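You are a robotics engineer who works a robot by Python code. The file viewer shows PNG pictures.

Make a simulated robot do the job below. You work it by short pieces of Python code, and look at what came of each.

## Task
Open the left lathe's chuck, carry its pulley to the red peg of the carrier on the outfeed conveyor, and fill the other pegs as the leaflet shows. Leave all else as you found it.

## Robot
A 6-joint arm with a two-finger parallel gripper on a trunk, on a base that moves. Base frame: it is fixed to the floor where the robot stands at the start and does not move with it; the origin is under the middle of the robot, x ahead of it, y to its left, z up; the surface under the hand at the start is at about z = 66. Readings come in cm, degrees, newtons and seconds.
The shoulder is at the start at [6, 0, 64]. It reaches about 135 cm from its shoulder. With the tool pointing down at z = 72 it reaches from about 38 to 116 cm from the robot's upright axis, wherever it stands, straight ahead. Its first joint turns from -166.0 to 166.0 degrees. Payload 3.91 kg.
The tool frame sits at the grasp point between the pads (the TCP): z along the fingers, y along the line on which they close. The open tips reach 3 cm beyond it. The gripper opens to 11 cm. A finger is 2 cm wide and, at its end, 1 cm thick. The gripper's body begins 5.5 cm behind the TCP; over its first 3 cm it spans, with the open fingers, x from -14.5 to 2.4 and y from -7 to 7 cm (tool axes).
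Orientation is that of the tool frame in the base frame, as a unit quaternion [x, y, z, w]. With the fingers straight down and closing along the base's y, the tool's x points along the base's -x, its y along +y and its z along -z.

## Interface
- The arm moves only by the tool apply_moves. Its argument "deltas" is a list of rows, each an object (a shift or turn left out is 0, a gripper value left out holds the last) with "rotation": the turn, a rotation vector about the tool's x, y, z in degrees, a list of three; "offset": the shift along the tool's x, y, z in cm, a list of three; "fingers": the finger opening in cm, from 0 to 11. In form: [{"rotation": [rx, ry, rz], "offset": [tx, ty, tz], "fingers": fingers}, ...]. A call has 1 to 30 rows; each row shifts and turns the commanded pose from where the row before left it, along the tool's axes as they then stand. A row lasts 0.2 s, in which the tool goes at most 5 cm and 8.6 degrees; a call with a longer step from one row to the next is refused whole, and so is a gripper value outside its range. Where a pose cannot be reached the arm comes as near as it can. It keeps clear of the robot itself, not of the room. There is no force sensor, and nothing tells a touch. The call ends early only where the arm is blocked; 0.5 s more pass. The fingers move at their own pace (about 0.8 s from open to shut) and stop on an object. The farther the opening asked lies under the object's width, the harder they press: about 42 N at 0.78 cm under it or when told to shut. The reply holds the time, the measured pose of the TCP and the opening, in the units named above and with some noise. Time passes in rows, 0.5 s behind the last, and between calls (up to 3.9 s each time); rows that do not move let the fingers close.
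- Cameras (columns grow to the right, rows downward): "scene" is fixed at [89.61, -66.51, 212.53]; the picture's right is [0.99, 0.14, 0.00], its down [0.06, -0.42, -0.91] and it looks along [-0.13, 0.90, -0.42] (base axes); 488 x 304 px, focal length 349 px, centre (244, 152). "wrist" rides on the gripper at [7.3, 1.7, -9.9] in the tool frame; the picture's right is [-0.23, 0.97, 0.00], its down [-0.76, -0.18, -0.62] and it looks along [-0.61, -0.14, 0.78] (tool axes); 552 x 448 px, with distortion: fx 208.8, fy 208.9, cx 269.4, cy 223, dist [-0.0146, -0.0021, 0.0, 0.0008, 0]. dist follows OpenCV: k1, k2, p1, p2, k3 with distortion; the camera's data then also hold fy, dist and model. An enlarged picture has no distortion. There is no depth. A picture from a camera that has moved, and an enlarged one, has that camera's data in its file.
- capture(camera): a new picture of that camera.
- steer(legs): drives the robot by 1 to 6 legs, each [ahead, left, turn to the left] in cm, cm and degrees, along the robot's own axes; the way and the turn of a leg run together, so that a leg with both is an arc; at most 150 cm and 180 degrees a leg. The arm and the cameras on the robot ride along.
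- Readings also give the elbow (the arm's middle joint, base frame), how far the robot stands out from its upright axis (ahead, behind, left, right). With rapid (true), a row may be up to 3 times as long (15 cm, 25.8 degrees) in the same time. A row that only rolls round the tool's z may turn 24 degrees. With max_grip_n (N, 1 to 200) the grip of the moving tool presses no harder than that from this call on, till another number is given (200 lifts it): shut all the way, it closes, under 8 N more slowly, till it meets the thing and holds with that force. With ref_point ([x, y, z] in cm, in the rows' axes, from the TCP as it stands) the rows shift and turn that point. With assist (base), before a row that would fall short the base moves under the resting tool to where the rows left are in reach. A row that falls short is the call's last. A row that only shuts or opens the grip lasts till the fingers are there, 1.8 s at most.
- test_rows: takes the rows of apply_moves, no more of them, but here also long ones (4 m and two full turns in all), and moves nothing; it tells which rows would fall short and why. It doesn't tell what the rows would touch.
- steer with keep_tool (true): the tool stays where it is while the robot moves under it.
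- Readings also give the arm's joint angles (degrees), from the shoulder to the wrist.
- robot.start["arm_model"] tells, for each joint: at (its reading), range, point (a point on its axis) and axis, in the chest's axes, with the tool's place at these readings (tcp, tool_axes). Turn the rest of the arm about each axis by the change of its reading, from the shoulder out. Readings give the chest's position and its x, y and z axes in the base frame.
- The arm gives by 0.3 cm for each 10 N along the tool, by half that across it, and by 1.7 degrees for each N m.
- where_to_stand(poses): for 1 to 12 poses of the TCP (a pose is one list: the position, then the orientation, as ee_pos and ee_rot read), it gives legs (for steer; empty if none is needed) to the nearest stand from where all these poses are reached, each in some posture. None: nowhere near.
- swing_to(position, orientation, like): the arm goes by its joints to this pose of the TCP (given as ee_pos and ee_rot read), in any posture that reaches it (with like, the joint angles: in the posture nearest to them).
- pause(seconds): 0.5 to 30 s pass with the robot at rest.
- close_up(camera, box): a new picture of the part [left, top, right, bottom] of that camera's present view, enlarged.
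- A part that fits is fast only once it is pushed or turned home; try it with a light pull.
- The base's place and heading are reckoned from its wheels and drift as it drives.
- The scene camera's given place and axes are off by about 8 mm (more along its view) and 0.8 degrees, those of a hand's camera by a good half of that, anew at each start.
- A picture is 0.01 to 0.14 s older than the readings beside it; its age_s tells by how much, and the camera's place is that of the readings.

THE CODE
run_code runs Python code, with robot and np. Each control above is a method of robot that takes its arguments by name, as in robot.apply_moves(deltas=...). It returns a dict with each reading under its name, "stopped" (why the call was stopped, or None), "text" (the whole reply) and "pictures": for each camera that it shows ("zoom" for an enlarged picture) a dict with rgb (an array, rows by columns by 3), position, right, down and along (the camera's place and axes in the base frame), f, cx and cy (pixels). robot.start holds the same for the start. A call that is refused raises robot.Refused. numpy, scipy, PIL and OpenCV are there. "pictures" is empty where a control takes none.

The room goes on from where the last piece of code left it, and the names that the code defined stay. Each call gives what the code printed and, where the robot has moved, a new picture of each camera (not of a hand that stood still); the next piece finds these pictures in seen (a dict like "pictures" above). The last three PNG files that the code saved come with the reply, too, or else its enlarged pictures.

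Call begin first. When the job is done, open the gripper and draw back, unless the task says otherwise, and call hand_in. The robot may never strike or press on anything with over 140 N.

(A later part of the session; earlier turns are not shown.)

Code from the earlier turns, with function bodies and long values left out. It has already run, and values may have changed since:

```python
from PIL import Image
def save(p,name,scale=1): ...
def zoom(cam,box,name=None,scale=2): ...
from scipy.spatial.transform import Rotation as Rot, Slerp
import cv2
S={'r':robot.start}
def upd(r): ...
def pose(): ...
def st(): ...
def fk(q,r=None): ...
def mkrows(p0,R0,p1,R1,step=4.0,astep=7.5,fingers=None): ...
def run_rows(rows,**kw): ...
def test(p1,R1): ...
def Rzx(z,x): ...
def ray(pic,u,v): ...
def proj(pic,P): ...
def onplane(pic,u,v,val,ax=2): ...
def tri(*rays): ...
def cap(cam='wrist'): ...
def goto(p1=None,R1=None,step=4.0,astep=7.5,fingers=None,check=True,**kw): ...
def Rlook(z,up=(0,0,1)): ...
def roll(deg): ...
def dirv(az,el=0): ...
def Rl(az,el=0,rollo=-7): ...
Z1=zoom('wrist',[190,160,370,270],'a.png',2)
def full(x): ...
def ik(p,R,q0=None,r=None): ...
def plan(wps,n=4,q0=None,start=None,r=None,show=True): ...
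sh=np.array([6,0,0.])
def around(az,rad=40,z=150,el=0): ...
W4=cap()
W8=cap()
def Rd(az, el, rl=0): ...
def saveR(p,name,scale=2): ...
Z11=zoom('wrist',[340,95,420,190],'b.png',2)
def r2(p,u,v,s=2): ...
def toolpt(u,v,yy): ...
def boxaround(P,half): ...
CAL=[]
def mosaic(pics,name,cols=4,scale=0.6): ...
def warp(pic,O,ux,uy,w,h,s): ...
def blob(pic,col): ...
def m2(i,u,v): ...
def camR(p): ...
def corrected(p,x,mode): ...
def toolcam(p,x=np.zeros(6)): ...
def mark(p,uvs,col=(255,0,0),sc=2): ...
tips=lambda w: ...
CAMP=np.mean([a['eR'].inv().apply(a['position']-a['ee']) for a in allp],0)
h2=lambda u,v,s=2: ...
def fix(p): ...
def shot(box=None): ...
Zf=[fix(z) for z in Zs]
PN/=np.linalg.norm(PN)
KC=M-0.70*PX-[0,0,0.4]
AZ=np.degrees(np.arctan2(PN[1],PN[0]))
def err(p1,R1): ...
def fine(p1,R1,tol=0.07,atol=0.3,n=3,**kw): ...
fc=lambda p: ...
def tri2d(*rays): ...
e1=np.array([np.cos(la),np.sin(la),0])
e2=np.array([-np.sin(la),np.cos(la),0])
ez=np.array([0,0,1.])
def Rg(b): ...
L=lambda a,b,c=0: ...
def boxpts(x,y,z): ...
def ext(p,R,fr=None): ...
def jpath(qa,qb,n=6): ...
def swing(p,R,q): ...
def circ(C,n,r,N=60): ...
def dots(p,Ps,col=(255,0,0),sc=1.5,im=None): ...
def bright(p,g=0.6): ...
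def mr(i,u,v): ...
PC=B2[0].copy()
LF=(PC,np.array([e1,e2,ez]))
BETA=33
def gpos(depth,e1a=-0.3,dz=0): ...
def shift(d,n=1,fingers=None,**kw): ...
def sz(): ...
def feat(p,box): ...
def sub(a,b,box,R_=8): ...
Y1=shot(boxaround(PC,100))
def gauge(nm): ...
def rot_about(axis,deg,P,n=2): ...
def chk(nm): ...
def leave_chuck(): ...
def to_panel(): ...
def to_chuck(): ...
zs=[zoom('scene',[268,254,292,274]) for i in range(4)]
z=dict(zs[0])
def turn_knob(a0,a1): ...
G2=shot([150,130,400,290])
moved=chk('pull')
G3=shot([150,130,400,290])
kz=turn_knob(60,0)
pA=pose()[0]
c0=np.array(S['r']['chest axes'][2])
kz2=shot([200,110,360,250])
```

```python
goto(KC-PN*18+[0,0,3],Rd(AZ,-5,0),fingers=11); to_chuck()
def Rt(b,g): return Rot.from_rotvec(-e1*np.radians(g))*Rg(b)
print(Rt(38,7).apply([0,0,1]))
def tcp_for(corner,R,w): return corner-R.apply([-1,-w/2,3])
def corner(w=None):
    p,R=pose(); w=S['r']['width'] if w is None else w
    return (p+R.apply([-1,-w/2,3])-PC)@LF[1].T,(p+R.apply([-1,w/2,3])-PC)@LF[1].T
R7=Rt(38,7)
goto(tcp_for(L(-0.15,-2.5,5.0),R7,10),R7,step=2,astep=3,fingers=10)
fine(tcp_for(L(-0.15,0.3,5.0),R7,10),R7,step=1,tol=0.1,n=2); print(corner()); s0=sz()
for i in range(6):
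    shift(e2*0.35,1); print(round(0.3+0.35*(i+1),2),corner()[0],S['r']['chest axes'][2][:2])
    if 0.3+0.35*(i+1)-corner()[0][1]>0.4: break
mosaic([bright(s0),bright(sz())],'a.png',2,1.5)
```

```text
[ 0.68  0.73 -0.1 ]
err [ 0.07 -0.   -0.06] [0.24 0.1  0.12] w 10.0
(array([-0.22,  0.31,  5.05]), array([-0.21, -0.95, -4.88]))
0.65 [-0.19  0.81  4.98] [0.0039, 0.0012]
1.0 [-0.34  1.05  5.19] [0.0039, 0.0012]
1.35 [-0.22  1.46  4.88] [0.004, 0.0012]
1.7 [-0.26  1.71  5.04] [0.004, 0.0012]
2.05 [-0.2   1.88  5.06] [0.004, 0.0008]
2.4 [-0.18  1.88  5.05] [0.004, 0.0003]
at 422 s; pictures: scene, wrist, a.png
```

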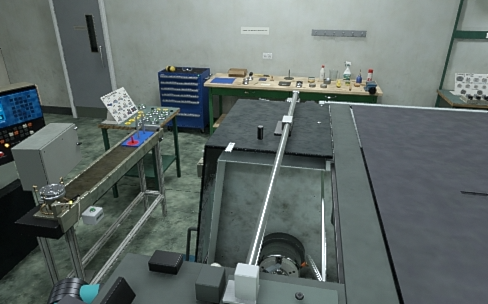

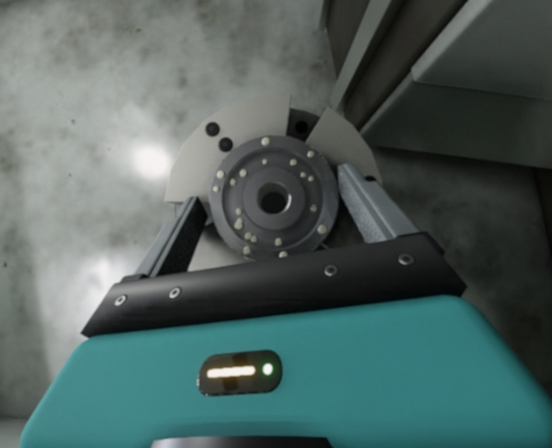

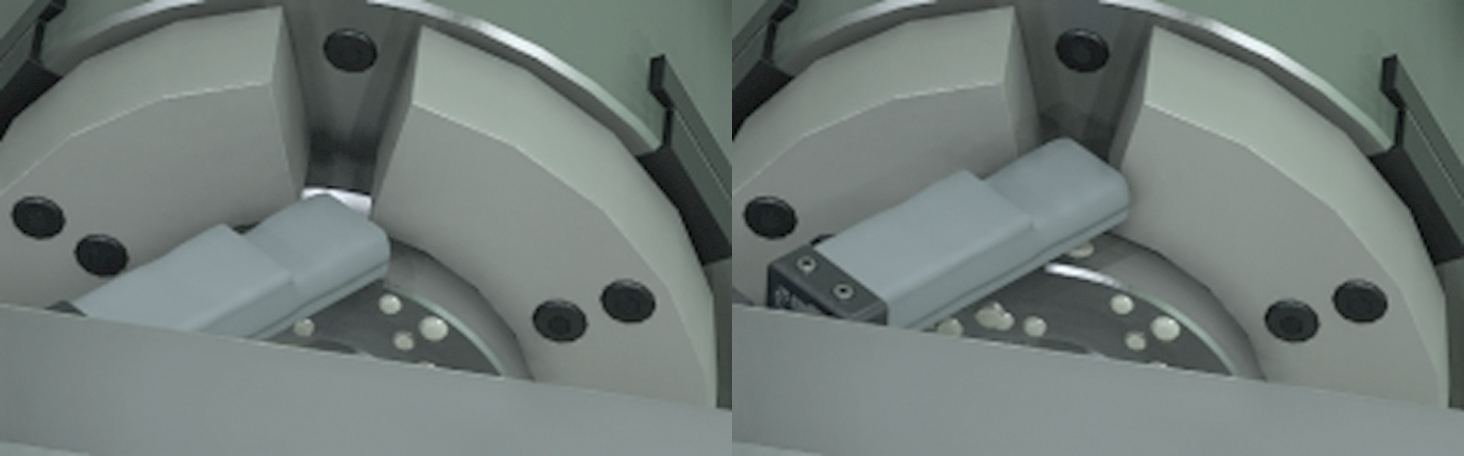

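```python
shift(-e2*0.68,2); print(corner())
upd(robot.apply_moves(deltas=[{'fingers':0}],max_grip_n=200)); upd(robot.pause(seconds=0.5)); pA=pose()[0]; RA=pose()[1]; print(corner()); gauge('grip'); T1=sz(); G2=shot([150,130,400,290])
shift(-ez*1.3,4); upd(robot.pause(seconds=0.5)); chk('down'); c0=np.array(S['r']['chest axes'][2]); d0=corner()[0][1]
tot=0; rel=False
for d in (0.8,0.3,0.25,0.25,0.25):
    r=shift(-e2*d,2); tot+=d; t=sz(); dd=sub(T1,t,(270,205,305,236)); ds=sub(T1,t,(350,180,445,236))
    print(round(tot,2),'corner',corner()[0],r['width'],(np.array(r['chest axes'][2])-c0)[:2]*1e4,'drops',dd,'screws',ds)
    rel=not abs(dd[1]-0.4*ds[1])<2
    if rel or corner()[0][1]<d0-0.3 or r['stopped']: break
G3=shot([150,130,400,290]); mosaic([bright(G2),bright(G3)],'a.png',2,1); mosaic([bright(T1),bright(t)],'b.png',2,1.2)
if not rel and not r['stopped']:
    shift(e2*(tot-(d0-corner()[0][1]))+ez*1.3,3); gauge('eased')
```

```text
(array([-0.15,  1.61,  5.06]), array([-0.21,  0.4 , -4.84]))
(array([-0.22,  1.42,  4.34]), array([-0.3 ,  0.32, -4.71]))
grip pos [0. 0. 0.] w 9.12 tilt [0.0044, 0.0013] yaw 0.0 [-20.2, 12.6, 0.0, 96.0, -67.1, -29.5, -32.7] None
down pos [-0.05  0.04 -0.07] w 9.09 tilt [0.0022, 0.0003] yaw 0.0001 [-20.2, 12.9, 0.0, 96.5, -63.0, -30.6, -36.9] None
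    rot [ 1.06 -1.26 -0.18] drops [-1.12 -0.7 ] screws [-1.05 -1.72]
0.8 corner [-0.39  1.36  4.35] 9.09 [ 2. 11.] drops [-1.53 -1.1 ] screws [-1.52 -2.33]
1.1 corner [-0.41  1.34  4.36] 9.09 [ 3. 22.] drops [-1.62 -1.04] screws [-1.57 -2.36]
1.35 corner [-0.14 -0.29 -1.28] 0.0 [18.  8.] drops [-1.83 -1.01] screws [-1.84 -2.71]
eased pos [ 0.05 -1.34  0.33] w 0.0 tilt [0.0039, 0.0011] yaw 0.0 [-19.2, 12.1, 0.0, 96.5, -68.2, -30.3, -32.2] None
at 431 s; pictures: scene, wrist, a.png, b.png
```

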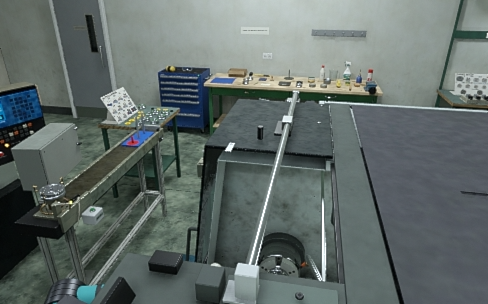

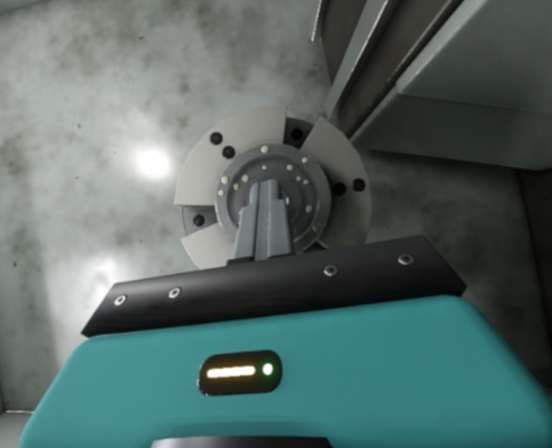

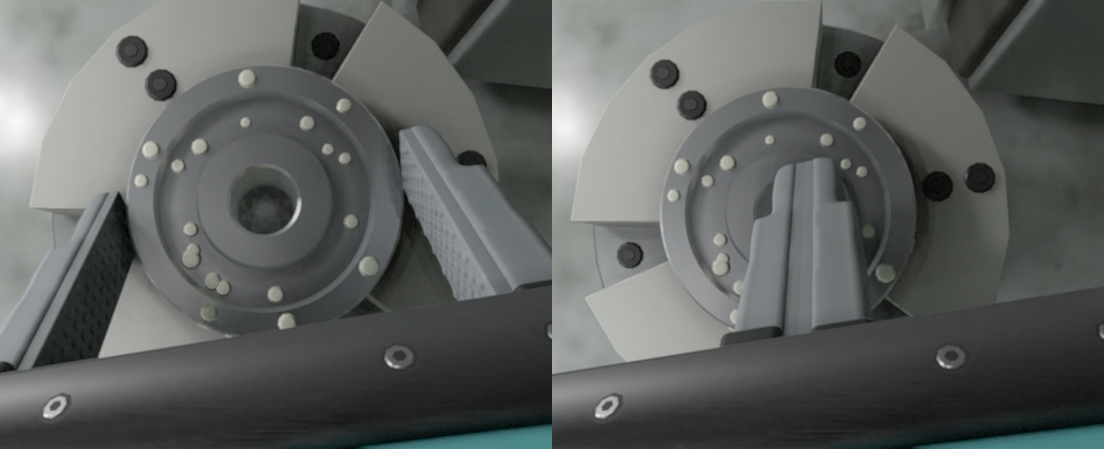

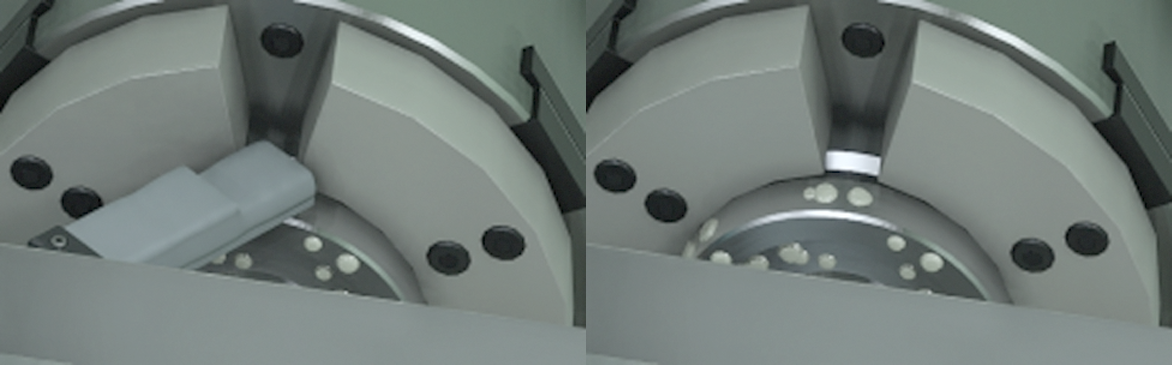

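```python
shift(-e2*2,2); upd(robot.apply_moves(deltas=[{'fingers':11}])); leave_chuck()
DC=tri(ray(fc(W4),511,237),ray(fc(W8),126,143)); print(DC)
def aroundd(az,rad=42,z=140,el=-30): return sh+dirv(az)*rad+[0,0,z],Rd(az,el)
plan([aroundd(0,36),aroundd(40,38),aroundd(80),aroundd(120),aroundd(158,48,125,-25)],1)
```

```text
(array([-164.8 ,   88.98,  103.74]), [0.2, 0.2])
[ -0. -30.  89.  -0.  62.   0.] err 0.0 elbow [-20.  -0. 118.] wrist [ 24.  -0. 150.]
-
[-40. -28.  88.   0.  61.  -0.] err 0.0 elbow [-13. -16. 118.] wrist [ 22.  13. 150.]
-
[-79. -25.  86.   1.  59.  -1.] err 0.0 elbow [  2. -21. 120.] wrist [ 10.  24. 150.]
-
[-119.  -25.   86.    1.   59.   -1.] err 0.0 elbow [ 16. -19. 120.] wrist [ -6.  21. 150.]
-
[-158.  -28.  107.    1.   36.   -0.] err 0.0 elbow [ 28.  -9. 119.] wrist [-21.  11. 134.]
-
at 443 s; pictures: scene, wrist
```

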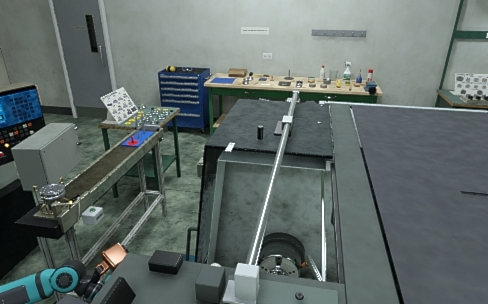

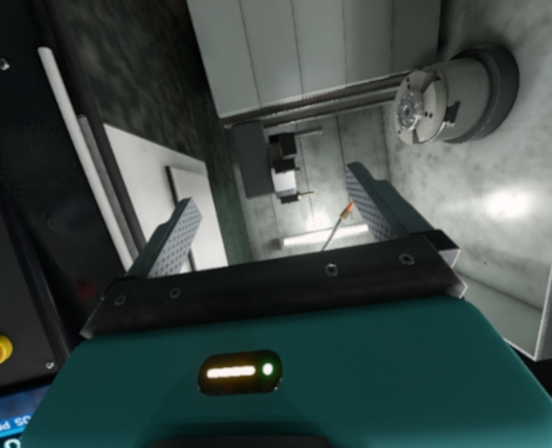

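```python
for w in [aroundd(0,36),aroundd(40,38),aroundd(80),aroundd(120),aroundd(158,48,130,-25)]: goto(*w)
goto(*aroundd(160,95,125,-25)); st()
D1=shot(boxaround(DC[0],28)); D0=shot(); saveR(bright(D1),'a.png',1.5)
```

```text
t 457.6 pos [-83.16, 32.47, 124.6] rot [0.83, -0.146, -0.53, -0.095] w 10.94 
 q [-160.1, 18.3, 0.0, 61.1, -0.5, 35.4, 0.3] base [-0.11, -0.08, -0.0] elbow [-15.67, 7.91, 118.96] out [30.5, 88.4, 39.6, 30.5] stopped None
at 458 s; pictures: scene, wrist, a.png
```

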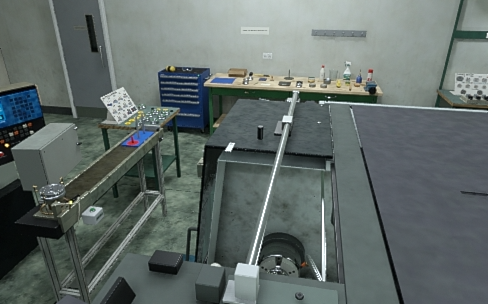

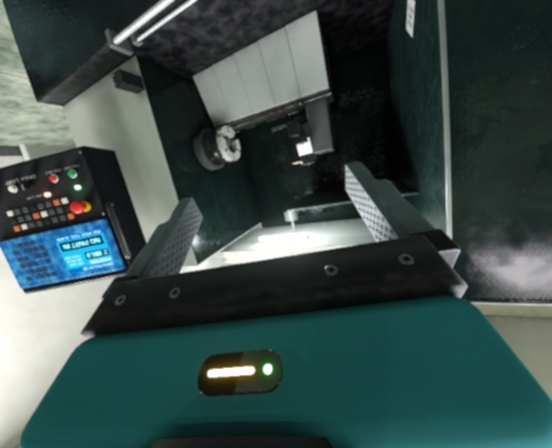

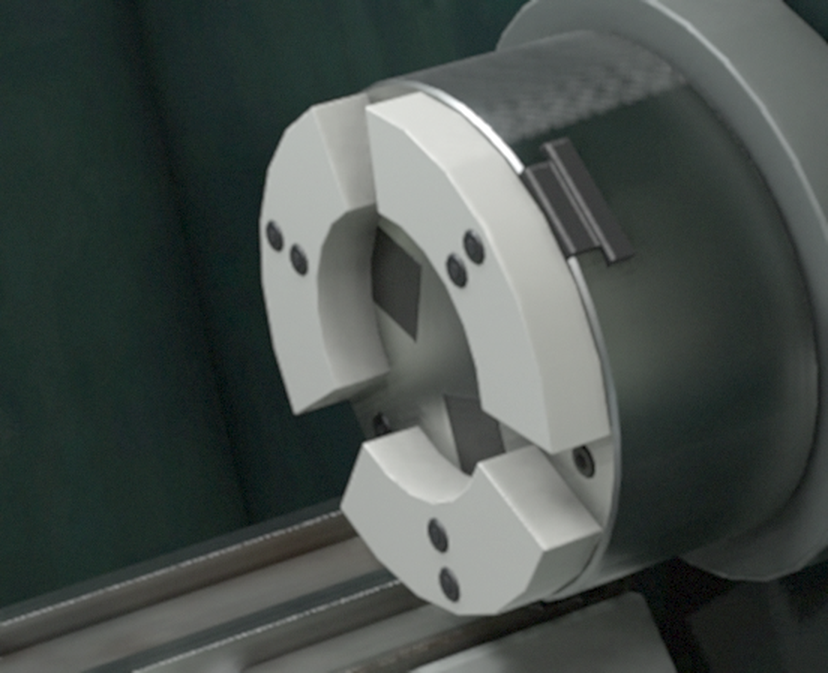

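```python
D1=shot(boxaround(DC[0],22))
o,d=ray(D1,*proj(D1,DC[0])[0])
Dc=tri(ray(fc(W4),511,237),ray(fc(W8),126,143),ray(D0,228,144))[0]; print(Dc)
wa,_=warp(bright(D1),Dc,e1,-ez,22,22,36); wb,_=warp(bright(Y1),PC+1.25*e2,e1,-ez,22,22,36)
mosaic([wa,wb],'a.png',2,1)
zp=shot([0,140,130,300]); saveR(zp,'b.png',1.2)
```

```text
[-165.54   89.73  103.11]
at 458 s; pictures: a.png, b.png
```

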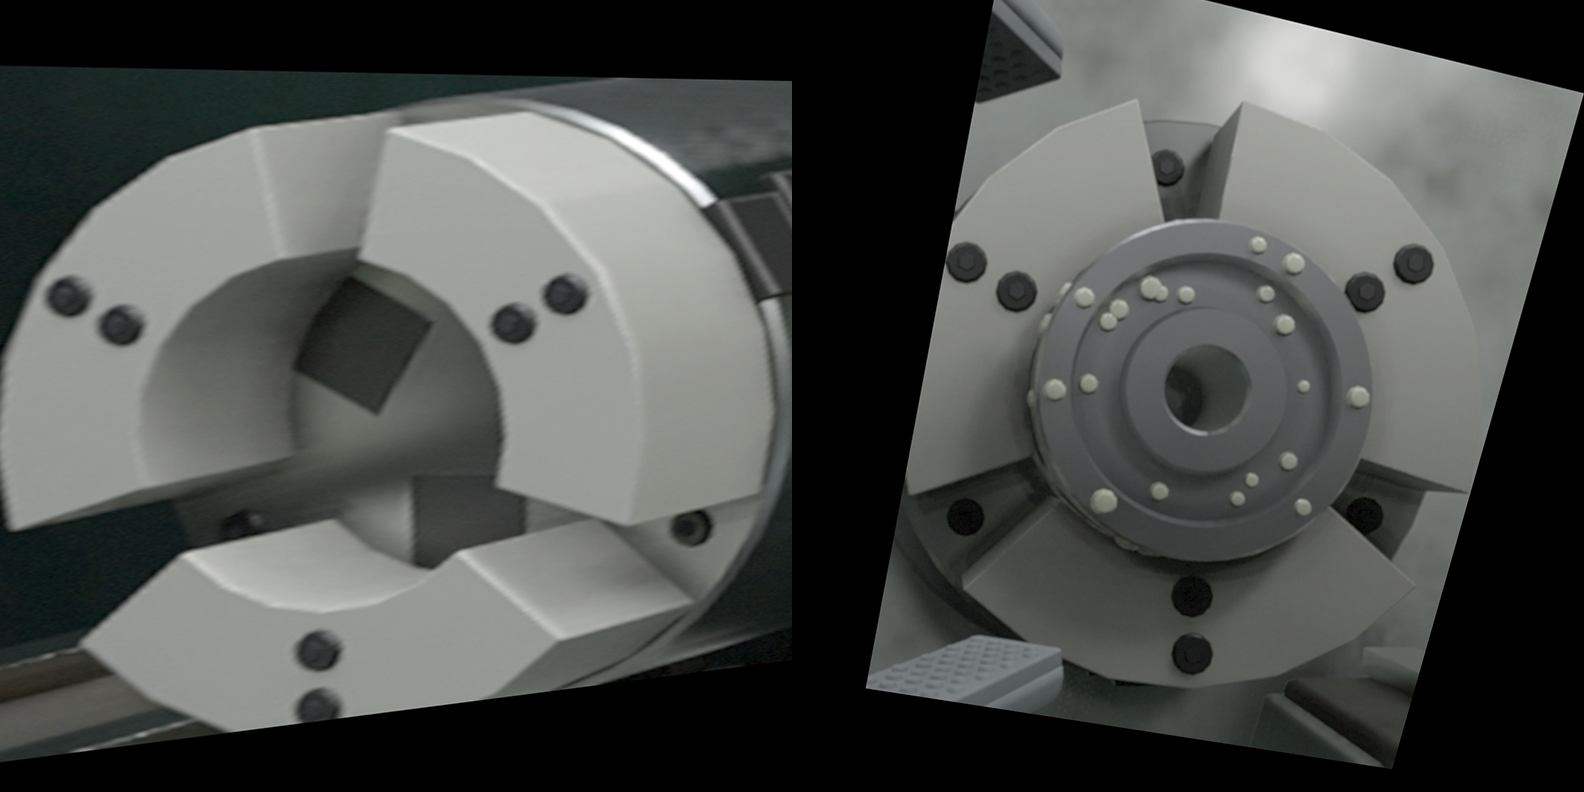

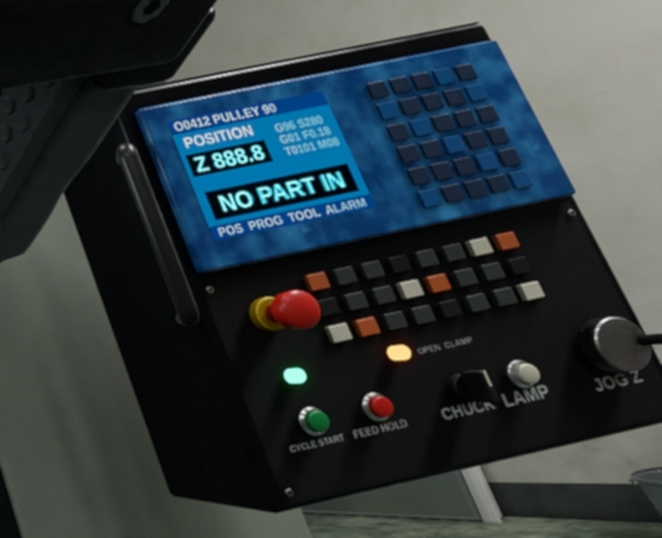

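```python
c=cap(); DP1=shot([0,155,110,245])
goto(*aroundd(150,80,135,-25)); 
goto([-75,55,128],Rd(140,-25)); st(); DP0=shot(); saveR(DP0,'a.png',1.2)
```

```text
t 461.2 pos [-75.01, 54.89, 128.47] rot [0.795, -0.286, -0.503, -0.186] w 10.94 
 q [-147.3, 24.0, 0.0, 48.1, -9.7, 43.6, 9.7] base [-0.11, -0.08, -0.0] elbow [-17.53, 15.42, 116.22] out [30.5, 81.5, 61.9, 30.5] stopped None
at 461 s; pictures: scene, wrist, a.png
```

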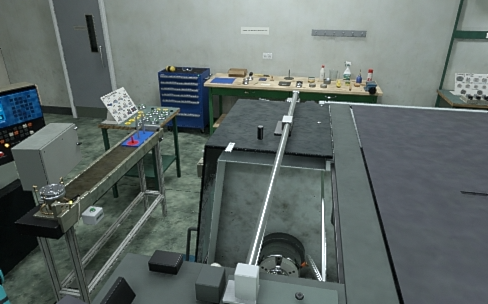

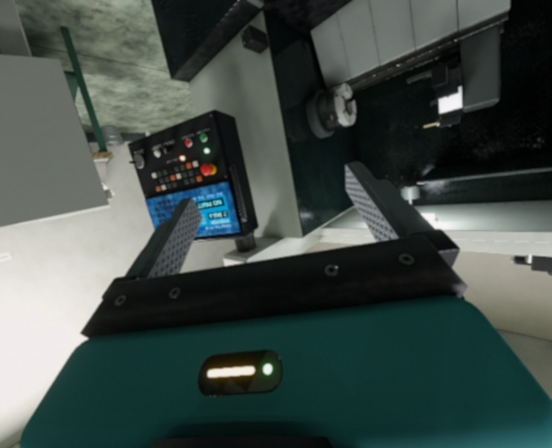

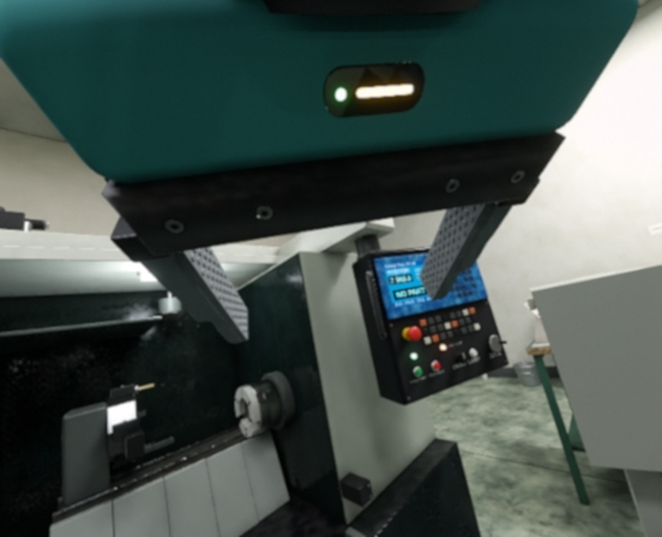

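```python
DP2=shot([150,120,235,190])
mosaic([bright(DP1),bright(DP2),bright(fc(Z1)),bright(CAL[9][0])],'a.png',2,1.5)
```

```text
Traceback (most recent call last):
  File "code83", line 2, in <module>
    mosaic([bright(DP1),bright(DP2),bright(fc(Z1)),bright(CAL[9][0])],'a.png',2,1.5)
    ~~~~~~^^^^^^^^^^^^^^^^^^^^^^^^^^^^^^^^^^^^^^^^^^^^^^^^^^^^^^^^^^^^^^^^^^^^^^^^^^
  File "code32", line 10, in mosaic
    Image.fromarray(np.vstack([np.hstack(ims[i:i+cols]) for i in range(0,len(ims),cols)])).save(name)
                               ~~~~~~~~~^^^^^^^^^^^^^^^
ValueError: all the input array dimensions except for the concatenation axis must match exactly, but along dimension 0, the array at index 0 has size 674 and the array at index 1 has size 672
at 461 s; pictures: 732_zoom.png
```

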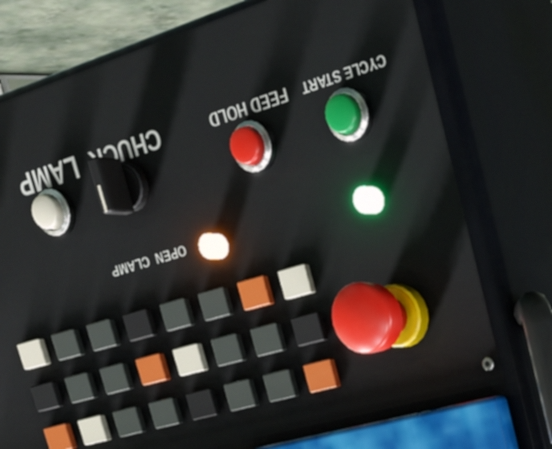

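```python
def mosaic(pics,name,cols=4,scale=0.6):
    ims=[cv2.resize(p['rgb'] if isinstance(p,dict) else p,None,fx=scale,fy=scale,interpolation=cv2.INTER_AREA if scale<1 else cv2.INTER_CUBIC) for p in pics]
    H=max(i.shape[0] for i in ims); W=max(i.shape[1] for i in ims)
    ims=[np.pad(i,((0,H-i.shape[0]),(0,W-i.shape[1]),(0,0))) for i in ims]
    while len(ims)%cols: ims.append(np.zeros_like(ims[0]))
    Image.fromarray(np.vstack([np.hstack(ims[i:i+cols]) for i in range(0,len(ims),cols)])).save(name)
mosaic([bright(DP1),bright(DP2),bright(fc(Z1)),bright(fix(CAL[9][0]))],'a.png',2,1.3)
```

```text
at 461 s; pictures: a.png
```

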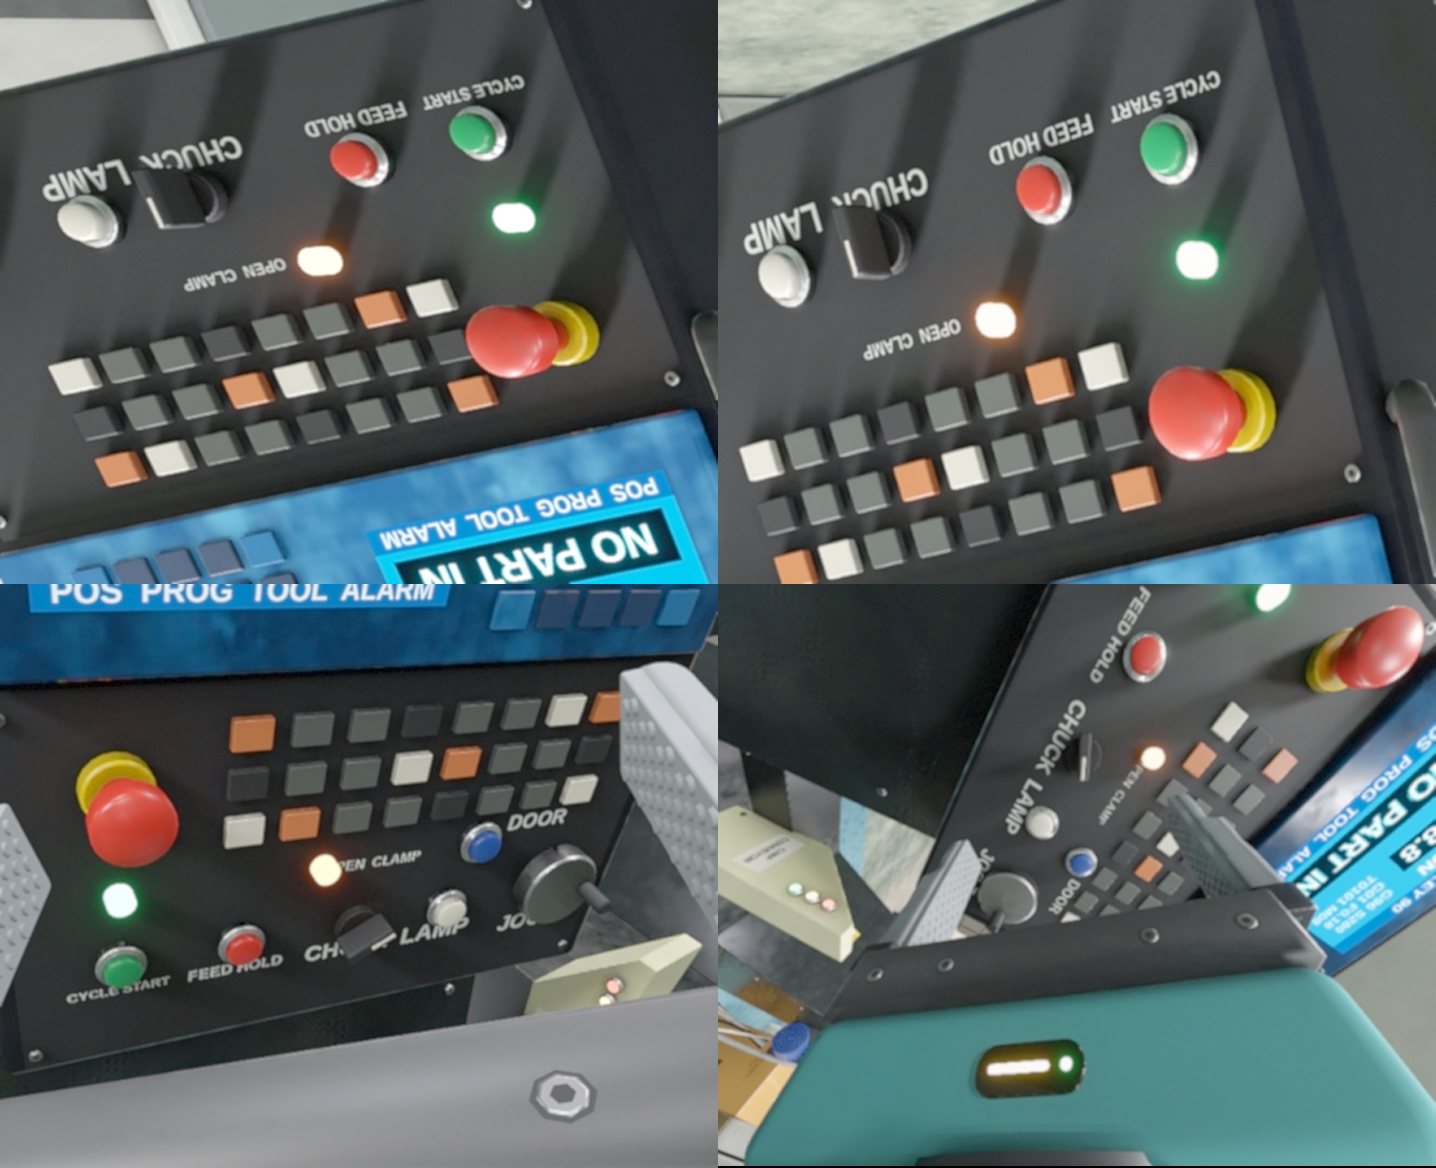

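```python
q=lambda p,u,v:r2(p,u,v,1.3)
hd=tri(q(DP1,509,341),q(DP2,476,413))[0]; cs=tri(q(DP1,471,133),q(DP2,444,148))[0]; fh=tri(q(DP1,351,159),q(DP2,319,190))[0]; lm=tri(q(DP1,77,217),q(DP2,60,271))[0]; ky=tri(q(DP1,380,310),q(DP2,331,381))[0]
n_=np.cross(lm-cs,ez); n_/=np.linalg.norm(n_); print('twin',(hd-cs)@n_,(fh-cs)@n_,(ky-cs)@n_,np.linalg.norm(lm-cs),hd-cs)
a,b=fc(Z1),fix(CAL[9][0])
hd=tri(q(a,133,823-584),q(b,1386-718,647-584))[0]; fh=tri(q(a,244,949-584),q(b,1147-718,655-584))[0]; lm=tri(q(a,450,911-584),q(b,1043-718,823-584))[0]; ky=tri(q(a,300,825-584),q(b,1199-718,760-584))[0]
print('left',(hd-fh)@-PN,(lm-fh)@-PN,(ky-fh)@-PN,hd-fh,'button top over panel',(np.array([43.36,-44.71,117.6])-fh)@PN)
```

```text
twin 3.251809863603724 -0.2568362190659172 -0.8939564238362344 24.274254156019907 [ 2.78 -1.72 11.99]
left 3.014910268169198 -0.09549188174785604 -0.6193492798391255 [-0.72  8.14 12.12] button top over panel 0.4272528338513621
at 461 s; pictures: none, as the robot has not moved
```

```python
hdT=tri(q(DP1,509,341),q(DP2,476,413))[0]
goto(*aroundd(160,95,132,-15)); ET=shot(boxaround(hdT,25))
# plane of the twin's panel from its keys and lettering
pts=[tri(q(DP1,*a_),q(DP2,b_[0]-718,b_[1]))[0] for a_,b_ in [((672,378),(1353,473)),((380,310),(1049,381)),((246,391),(916,480)),((121,468),(795,569)),((473,394),(1136,489)),((74,376),(761,461)),((432,297),(1103,365))]]
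pts=np.array(pts[1:]); u_=np.linalg.svd((pts-pts.mean(0))[:,:2])[2][0]; nT=np.array([-u_[1],u_[0],0]); nT*=np.sign(nT@(ET['position']-hdT)); print(nT,n_,np.degrees(np.arctan2(nT[1],nT[0])))
v=ET['position']-hdT; dist=np.linalg.norm(v); tT=np.cross(ez,nT); print(dist,v@nT,v@tT,v[2],np.degrees(np.arccos(v@nT/dist)))
hdL=hd; nL=-PN; tL=np.cross(ez,nL); print('same direction for left:',hdL+(v@nT*nL+v@tT*tL+v[2]*ez)/dist*40)
save(bright(ET),'a.png',1)
```

```text
[ 0.91 -0.42 -0.  ] [ 0.9  -0.44  0.  ] -24.8015040607466
99.06388350237638 69.96139534333297 -69.62320672109809 8.465533772746511 45.07140145848227
same direction for left: [ 25.33   5.8  134.16]
at 463 s; pictures: scene, wrist, a.png
```

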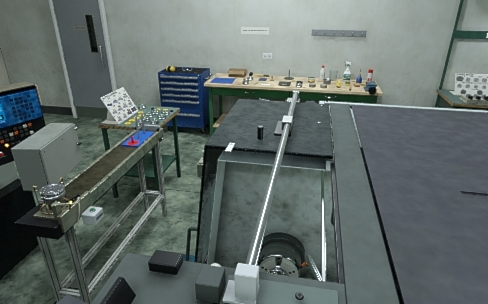

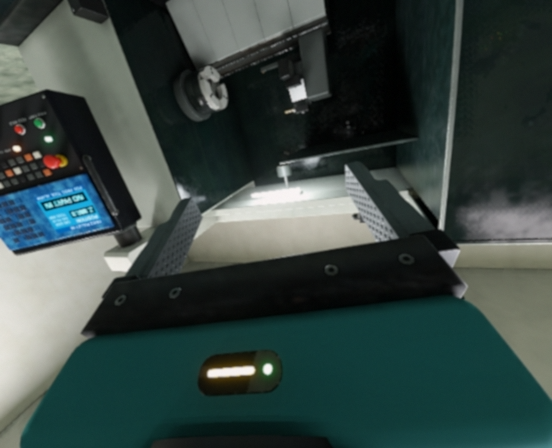

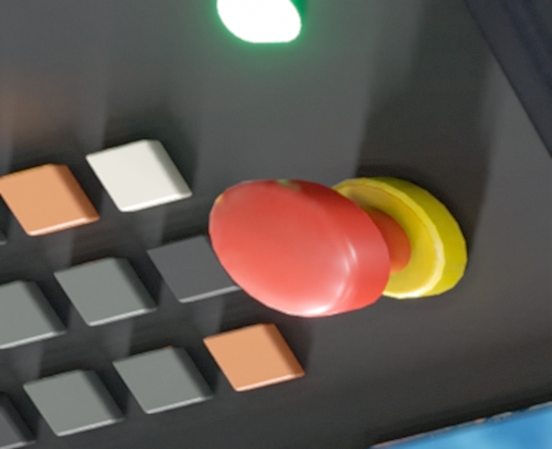

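```python
for w in [aroundd(158,48,135,-25),aroundd(120),aroundd(80),aroundd(40,38)]: goto(*w)
Rv=Rd(-25,-25); pv=np.array([25.33,5.8,134.16])-Rv.apply(CAMP); print(pv)
goto(*aroundd(10,34)); plan([(pv,Rv)],2); goto(pv,Rv)
EL=shot(boxaround(hdL,45))
def facing(p,C,w=12,s=50):
    d=C-p['position']; d/=np.linalg.norm(d); ux=np.cross(d,ez); ux/=np.linalg.norm(ux); uy=np.cross(d,ux); return warp(bright(p),C,ux,uy,w,w*0.7,s)[0]
v=EL['position']-hdL; print(np.degrees(np.arccos(v@nL/np.linalg.norm(v))))
mosaic([facing(ET,hdT),facing(EL,hdL)],'a.png',1,1.2)
```

```text
[ 35.58  -0.92 136.53]
[-21. -34.  94. -28.  64.  27.] err 0.0 elbow [-22. -11. 116.] wrist [ 20.   5. 148.]
[-29. -36.  97. -49.  74.  47.] err 0.0 elbow [-21. -15. 115.] wrist [ 19.   7. 145.]
-
44.896866076761405
at 477 s; pictures: scene, wrist, a.png
```

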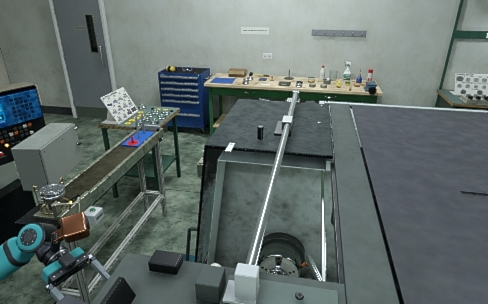

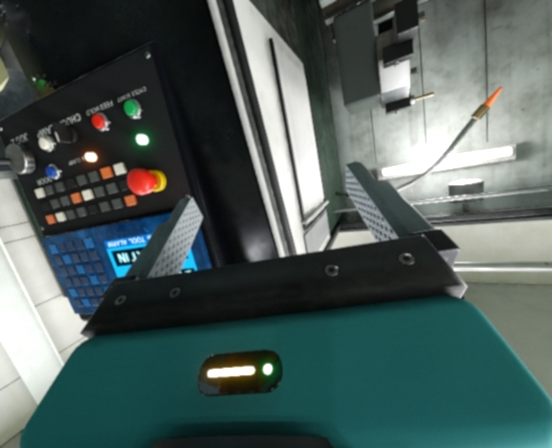

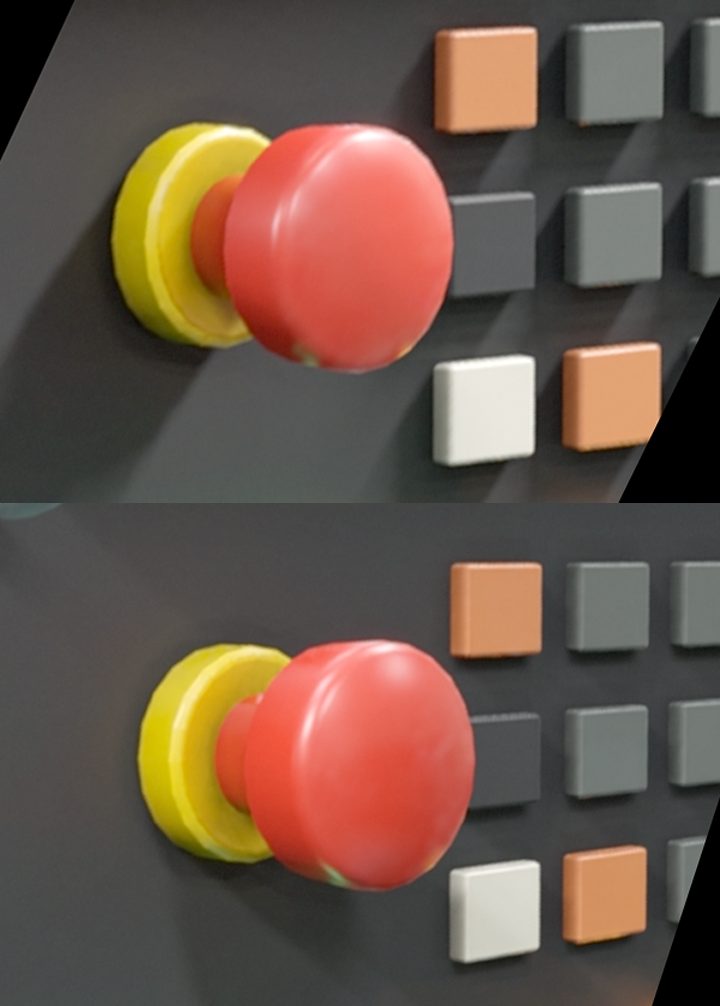

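```python
def m3(i,u,v): return ray(Zf[i],(u-386*(i%4))/0.7,(v-314*(i//4))/0.7)
FH=tri(m3(0,281,118),m3(1,672,123),m3(2,1019,127),m3(3,1438,111),m3(4,246,353),m3(5,557,353)); LP=tri(m3(0,92,167),m3(1,496,159),m3(2,879,167),m3(3,1247,176),m3(4,111,545),m3(5,554,572))
PP=np.array([43.36,-44.71,117.6]); print(FH,(PP-FH[0])@PN,LP,(PP-LP[0])@PN); FH=FH[0]; LP=LP[0]
goto([31,-12,126],Rd(-20,-28)); goto([24,-30,122],Rd(-20,-20)); goto(FH-PN*13,Rd(AZ,0,0),fingers=0)
fine(FH-PN*5,Rd(AZ,0,0),step=2,tol=0.12,atol=0.6,n=1); st()
z=shot([200,110,360,250]); Image.fromarray(mark(bright(z),proj(z,[FH]),col=(0,255,255),sc=1)).save('a.png')
```

```text
(array([ 44.74, -37.26, 118.5 ]), [0.08, 0.05, 0.04, 0.19, 0.09, 0.07]) 0.8067146290334352 (array([ 40.56, -51.48, 118.47]), [0.11, 0.04, 0.08, 0.22, 0.11, 0.08]) 0.7489377439220428
err [ 0.12  0.   -0.02] [ 0.05  0.32 -0.32] w 0.01
t 485.9 pos [39.82, -35.84, 118.52] rot [0.1, 0.698, -0.1, 0.702] w 0.01 
 q [65.0, -25.9, 0.0, 121.6, 95.4, 49.1, -97.7] base [-0.11, -0.08, -0.0] elbow [-3.24, 19.73, 119.27] out [43.0, 30.5, 30.5, 39.6] stopped None
at 486 s; pictures: scene, wrist, a.png
```

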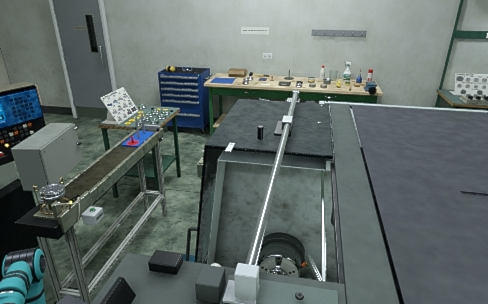

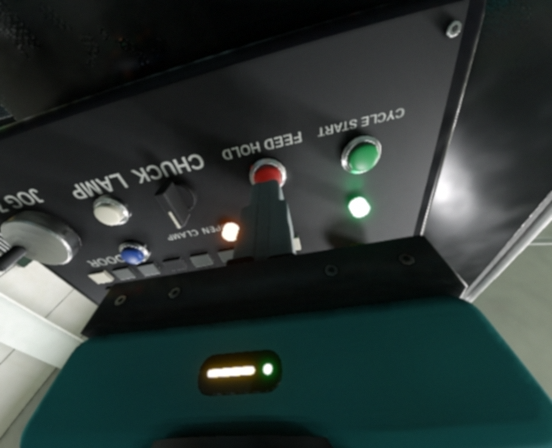

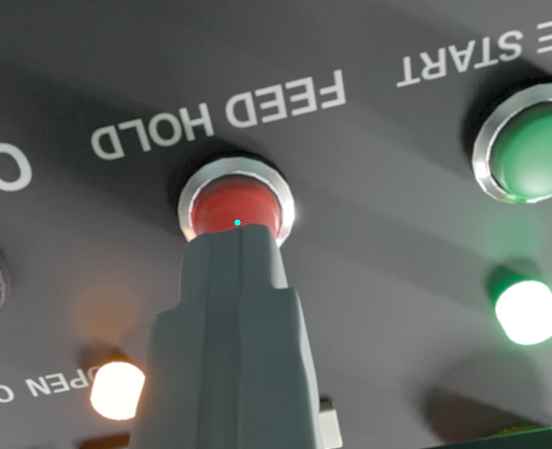

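```python
T1=sz(); c0=np.array(S['r']['chest axes'][2])
shift(PN*1.7,3)
for i in range(4):
    shift(PN*0.28,1); d=(pose()[0]-FH)@PN+3; print('cmd %.2f tip past top %.2f'%(-0.3+0.28*(i+1),d),(np.array(S['r']['chest axes'][2])-c0)[:2]*1e4)
    if -0.3+0.28*(i+1)-d>0.25: break
z1=shot([200,110,400,260]); t=sz(); print('screws',sub(T1,t,(350,180,445,236),20))
shift(-PN*5,3); upd(robot.pause(seconds=2)); z2=shot([200,110,400,260]); t=sz(); print('screws',sub(T1,t,(350,180,445,236),20))
mosaic([z1,z2],'a.png',2,1)
```

```text
cmd -0.02 tip past top -0.38 [-5.  1.]
screws [0. 0.]
screws [ 0. -0.]
at 491 s; pictures: scene, wrist, a.png
```

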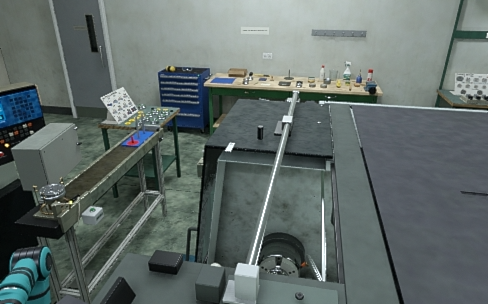

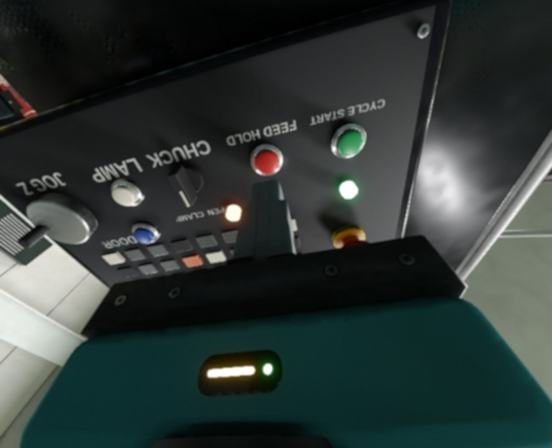

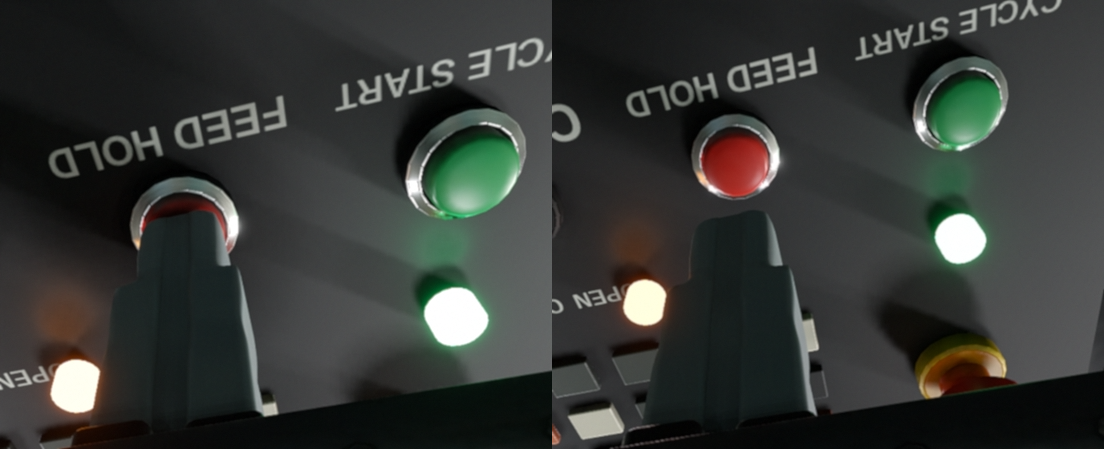

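```python
c0=np.array(S['r']['chest axes'][2]); p0=pose()[0]; base=(p0-FH)@PN+3; print(base)
shift(PN*(-0.7-base),4); ims=[]
for i in range(5):
    shift(PN*0.28,1); d=(pose()[0]-FH)@PN+3; print('cmd %.2f tip past top %.2f'%(-0.7+0.28*(i+1),d),(np.array(S['r']['chest axes'][2])-c0)[:2]*1e4); ims.append(shot([230,150,310,215]))
    if -0.7+0.28*(i+1)-d>0.7: break
t=sz(); print('screws',sub(T1,t,(350,180,445,236),20))
shift(-PN*6,3); upd(robot.pause(seconds=2)); ims.append(shot([200,110,400,260])); t=sz(); print('screws',sub(T1,t,(350,180,445,236),20))
mosaic([bright(i) for i in ims],'a.png',3,0.8)
```

```text
-5.083311802621592
cmd -0.42 tip past top -0.55 [ 1. -3.]
cmd -0.14 tip past top -0.46 [-2. -1.]
cmd 0.14 tip past top -0.46 [-9.  1.]
cmd 0.42 tip past top -0.46 [-13.   1.]
screws [0. 0.]
screws [ 0. -0.]
at 497 s; pictures: scene, wrist, a.png
```

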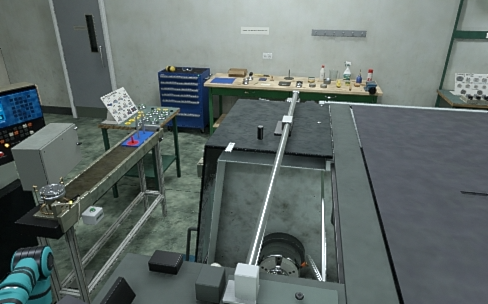

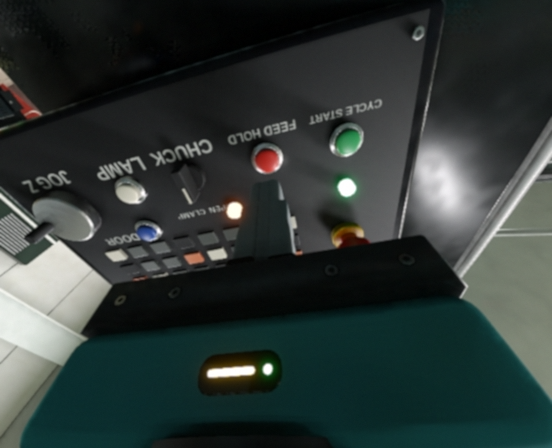

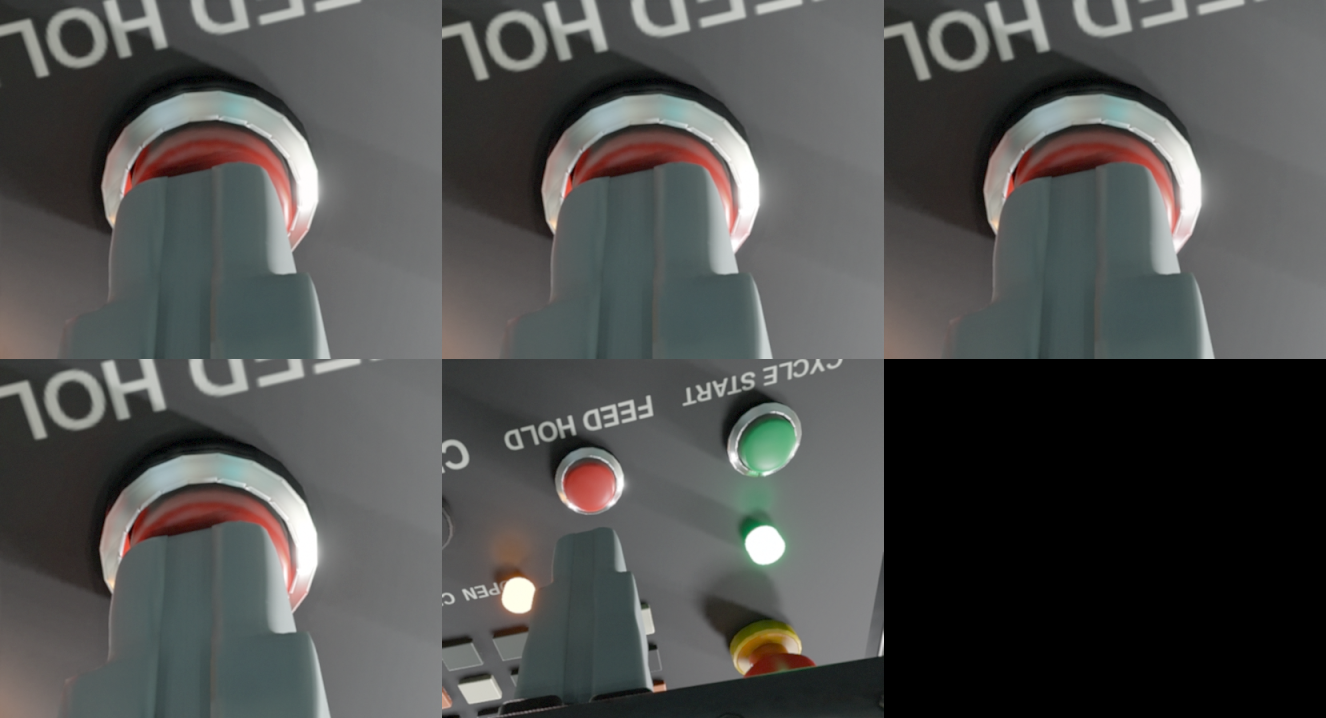

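```python
goto(KC-PN*18+[0,3,3],Rd(AZ,-5,0),fingers=11); to_chuck()
Y2=shot(boxaround(PC,110)); wb,_=warp(bright(Y2),PC+1.25*e2,e1,-ez,22,22,40); Image.fromarray(wb).save('a.png')
def Rgap(b,ang): return Rot.from_rotvec(-e2*np.radians(ang))*Rg(b)
Rs=Rgap(15,30); print(Rs.apply([-1,0,0])@LF[1].T, Rs.apply([0,0,1])@LF[1].T)
ur=np.cos(np.radians(210))*e1+np.sin(np.radians(210))*ez
tp=PC+ur*6.7+e2*2.3-Rs.apply([1,0,3]); print(ext(tp,Rs,LF)); plan([(tp-e2*6,Rs),(tp,Rs)],2)
```

```text
[-0.84  0.26 -0.48] [0.22 0.97 0.13]
{'fing': ([-12.7, -5.9, -11.2], [-2.5, 2.8, 2.5]), 'body': ([-16.2, -11.6, -13.4], [-3.0, -4.7, 2.3]), 'cam': ([-5.3, -15.7, -6.1], [0.4, -11.1, -0.8]), 'box': ([-26.3, -13.0, -18.0], [-13.6, -1.6, -4.9])}
[-15.  11. 105. -62. -55. -51.] err 0.0 elbow [ 21.   4. 121.] wrist [ 71.  17. 101.]
[-13.  15. 103. -67. -67. -64.] err 0.0 elbow [ 25.   5. 120.] wrist [74. 16. 98.]
-
[-16.  16. 102. -66. -65. -65.] err 0.0 elbow [ 26.   6. 120.] wrist [74. 19. 98.]
[-18.  17. 101. -65. -63. -65.] err 0.0 elbow [ 27.   7. 119.] wrist [75. 22. 98.]
-
at 514 s; pictures: scene, wrist, a.png
```

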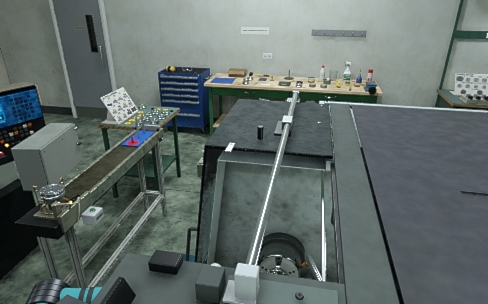

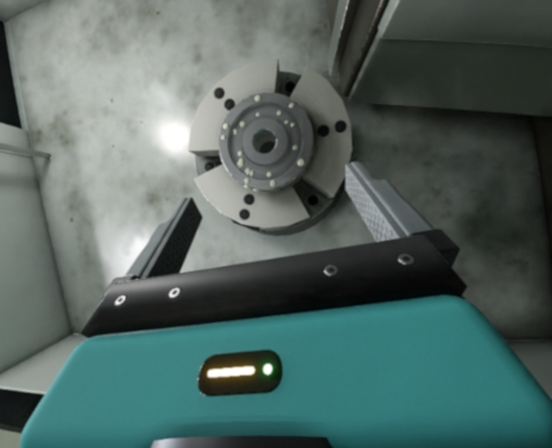

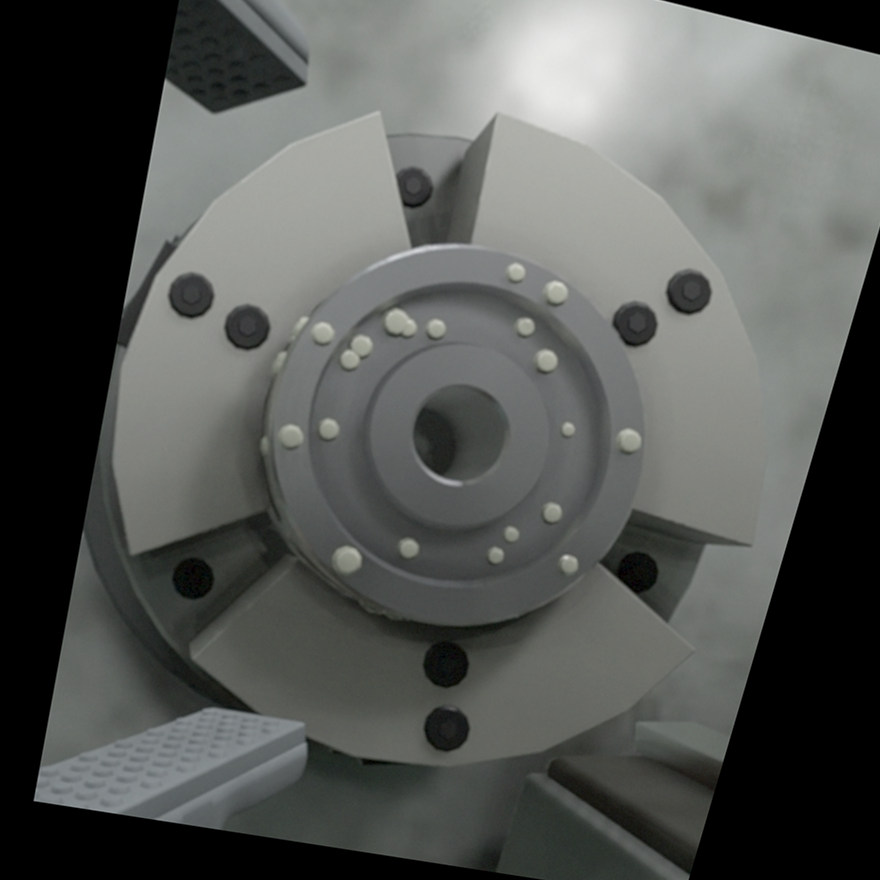

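```python
Gm=L(-6.99,0,-4.13); ur=np.cos(np.radians(210.3))*e1+np.sin(np.radians(210.3))*ez; Rs=Rgap(15,30.3)
def sp(depth,r=6.75): return Gm+ur*(r-8.12)+e2*depth-Rs.apply([1,0,3])
goto(sp(-5),Rs,step=2,astep=4,fingers=0)
fine(sp(0.2),Rs,step=1,tol=0.08,n=2); st()
z=shot([200,120,340,240]); save(bright(z),'a.png',1.6)
```

```text
err [-0.01  0.02 -0.03] [-0.26 -0.03 -0.08] w 0.0
t 518.7 pos [80.71, 39.55, 100.78] rot [-0.654, -0.068, -0.299, 0.691] w 0.0 
 q [-16.4, 15.8, 0.0, 102.0, -65.2, -64.9, -65.4] base [-0.11, -0.08, -0.0] elbow [25.66, 5.71, 119.76] out [86.4, 30.5, 42.8, 30.5] stopped None
at 519 s; pictures: scene, wrist, a.png
```

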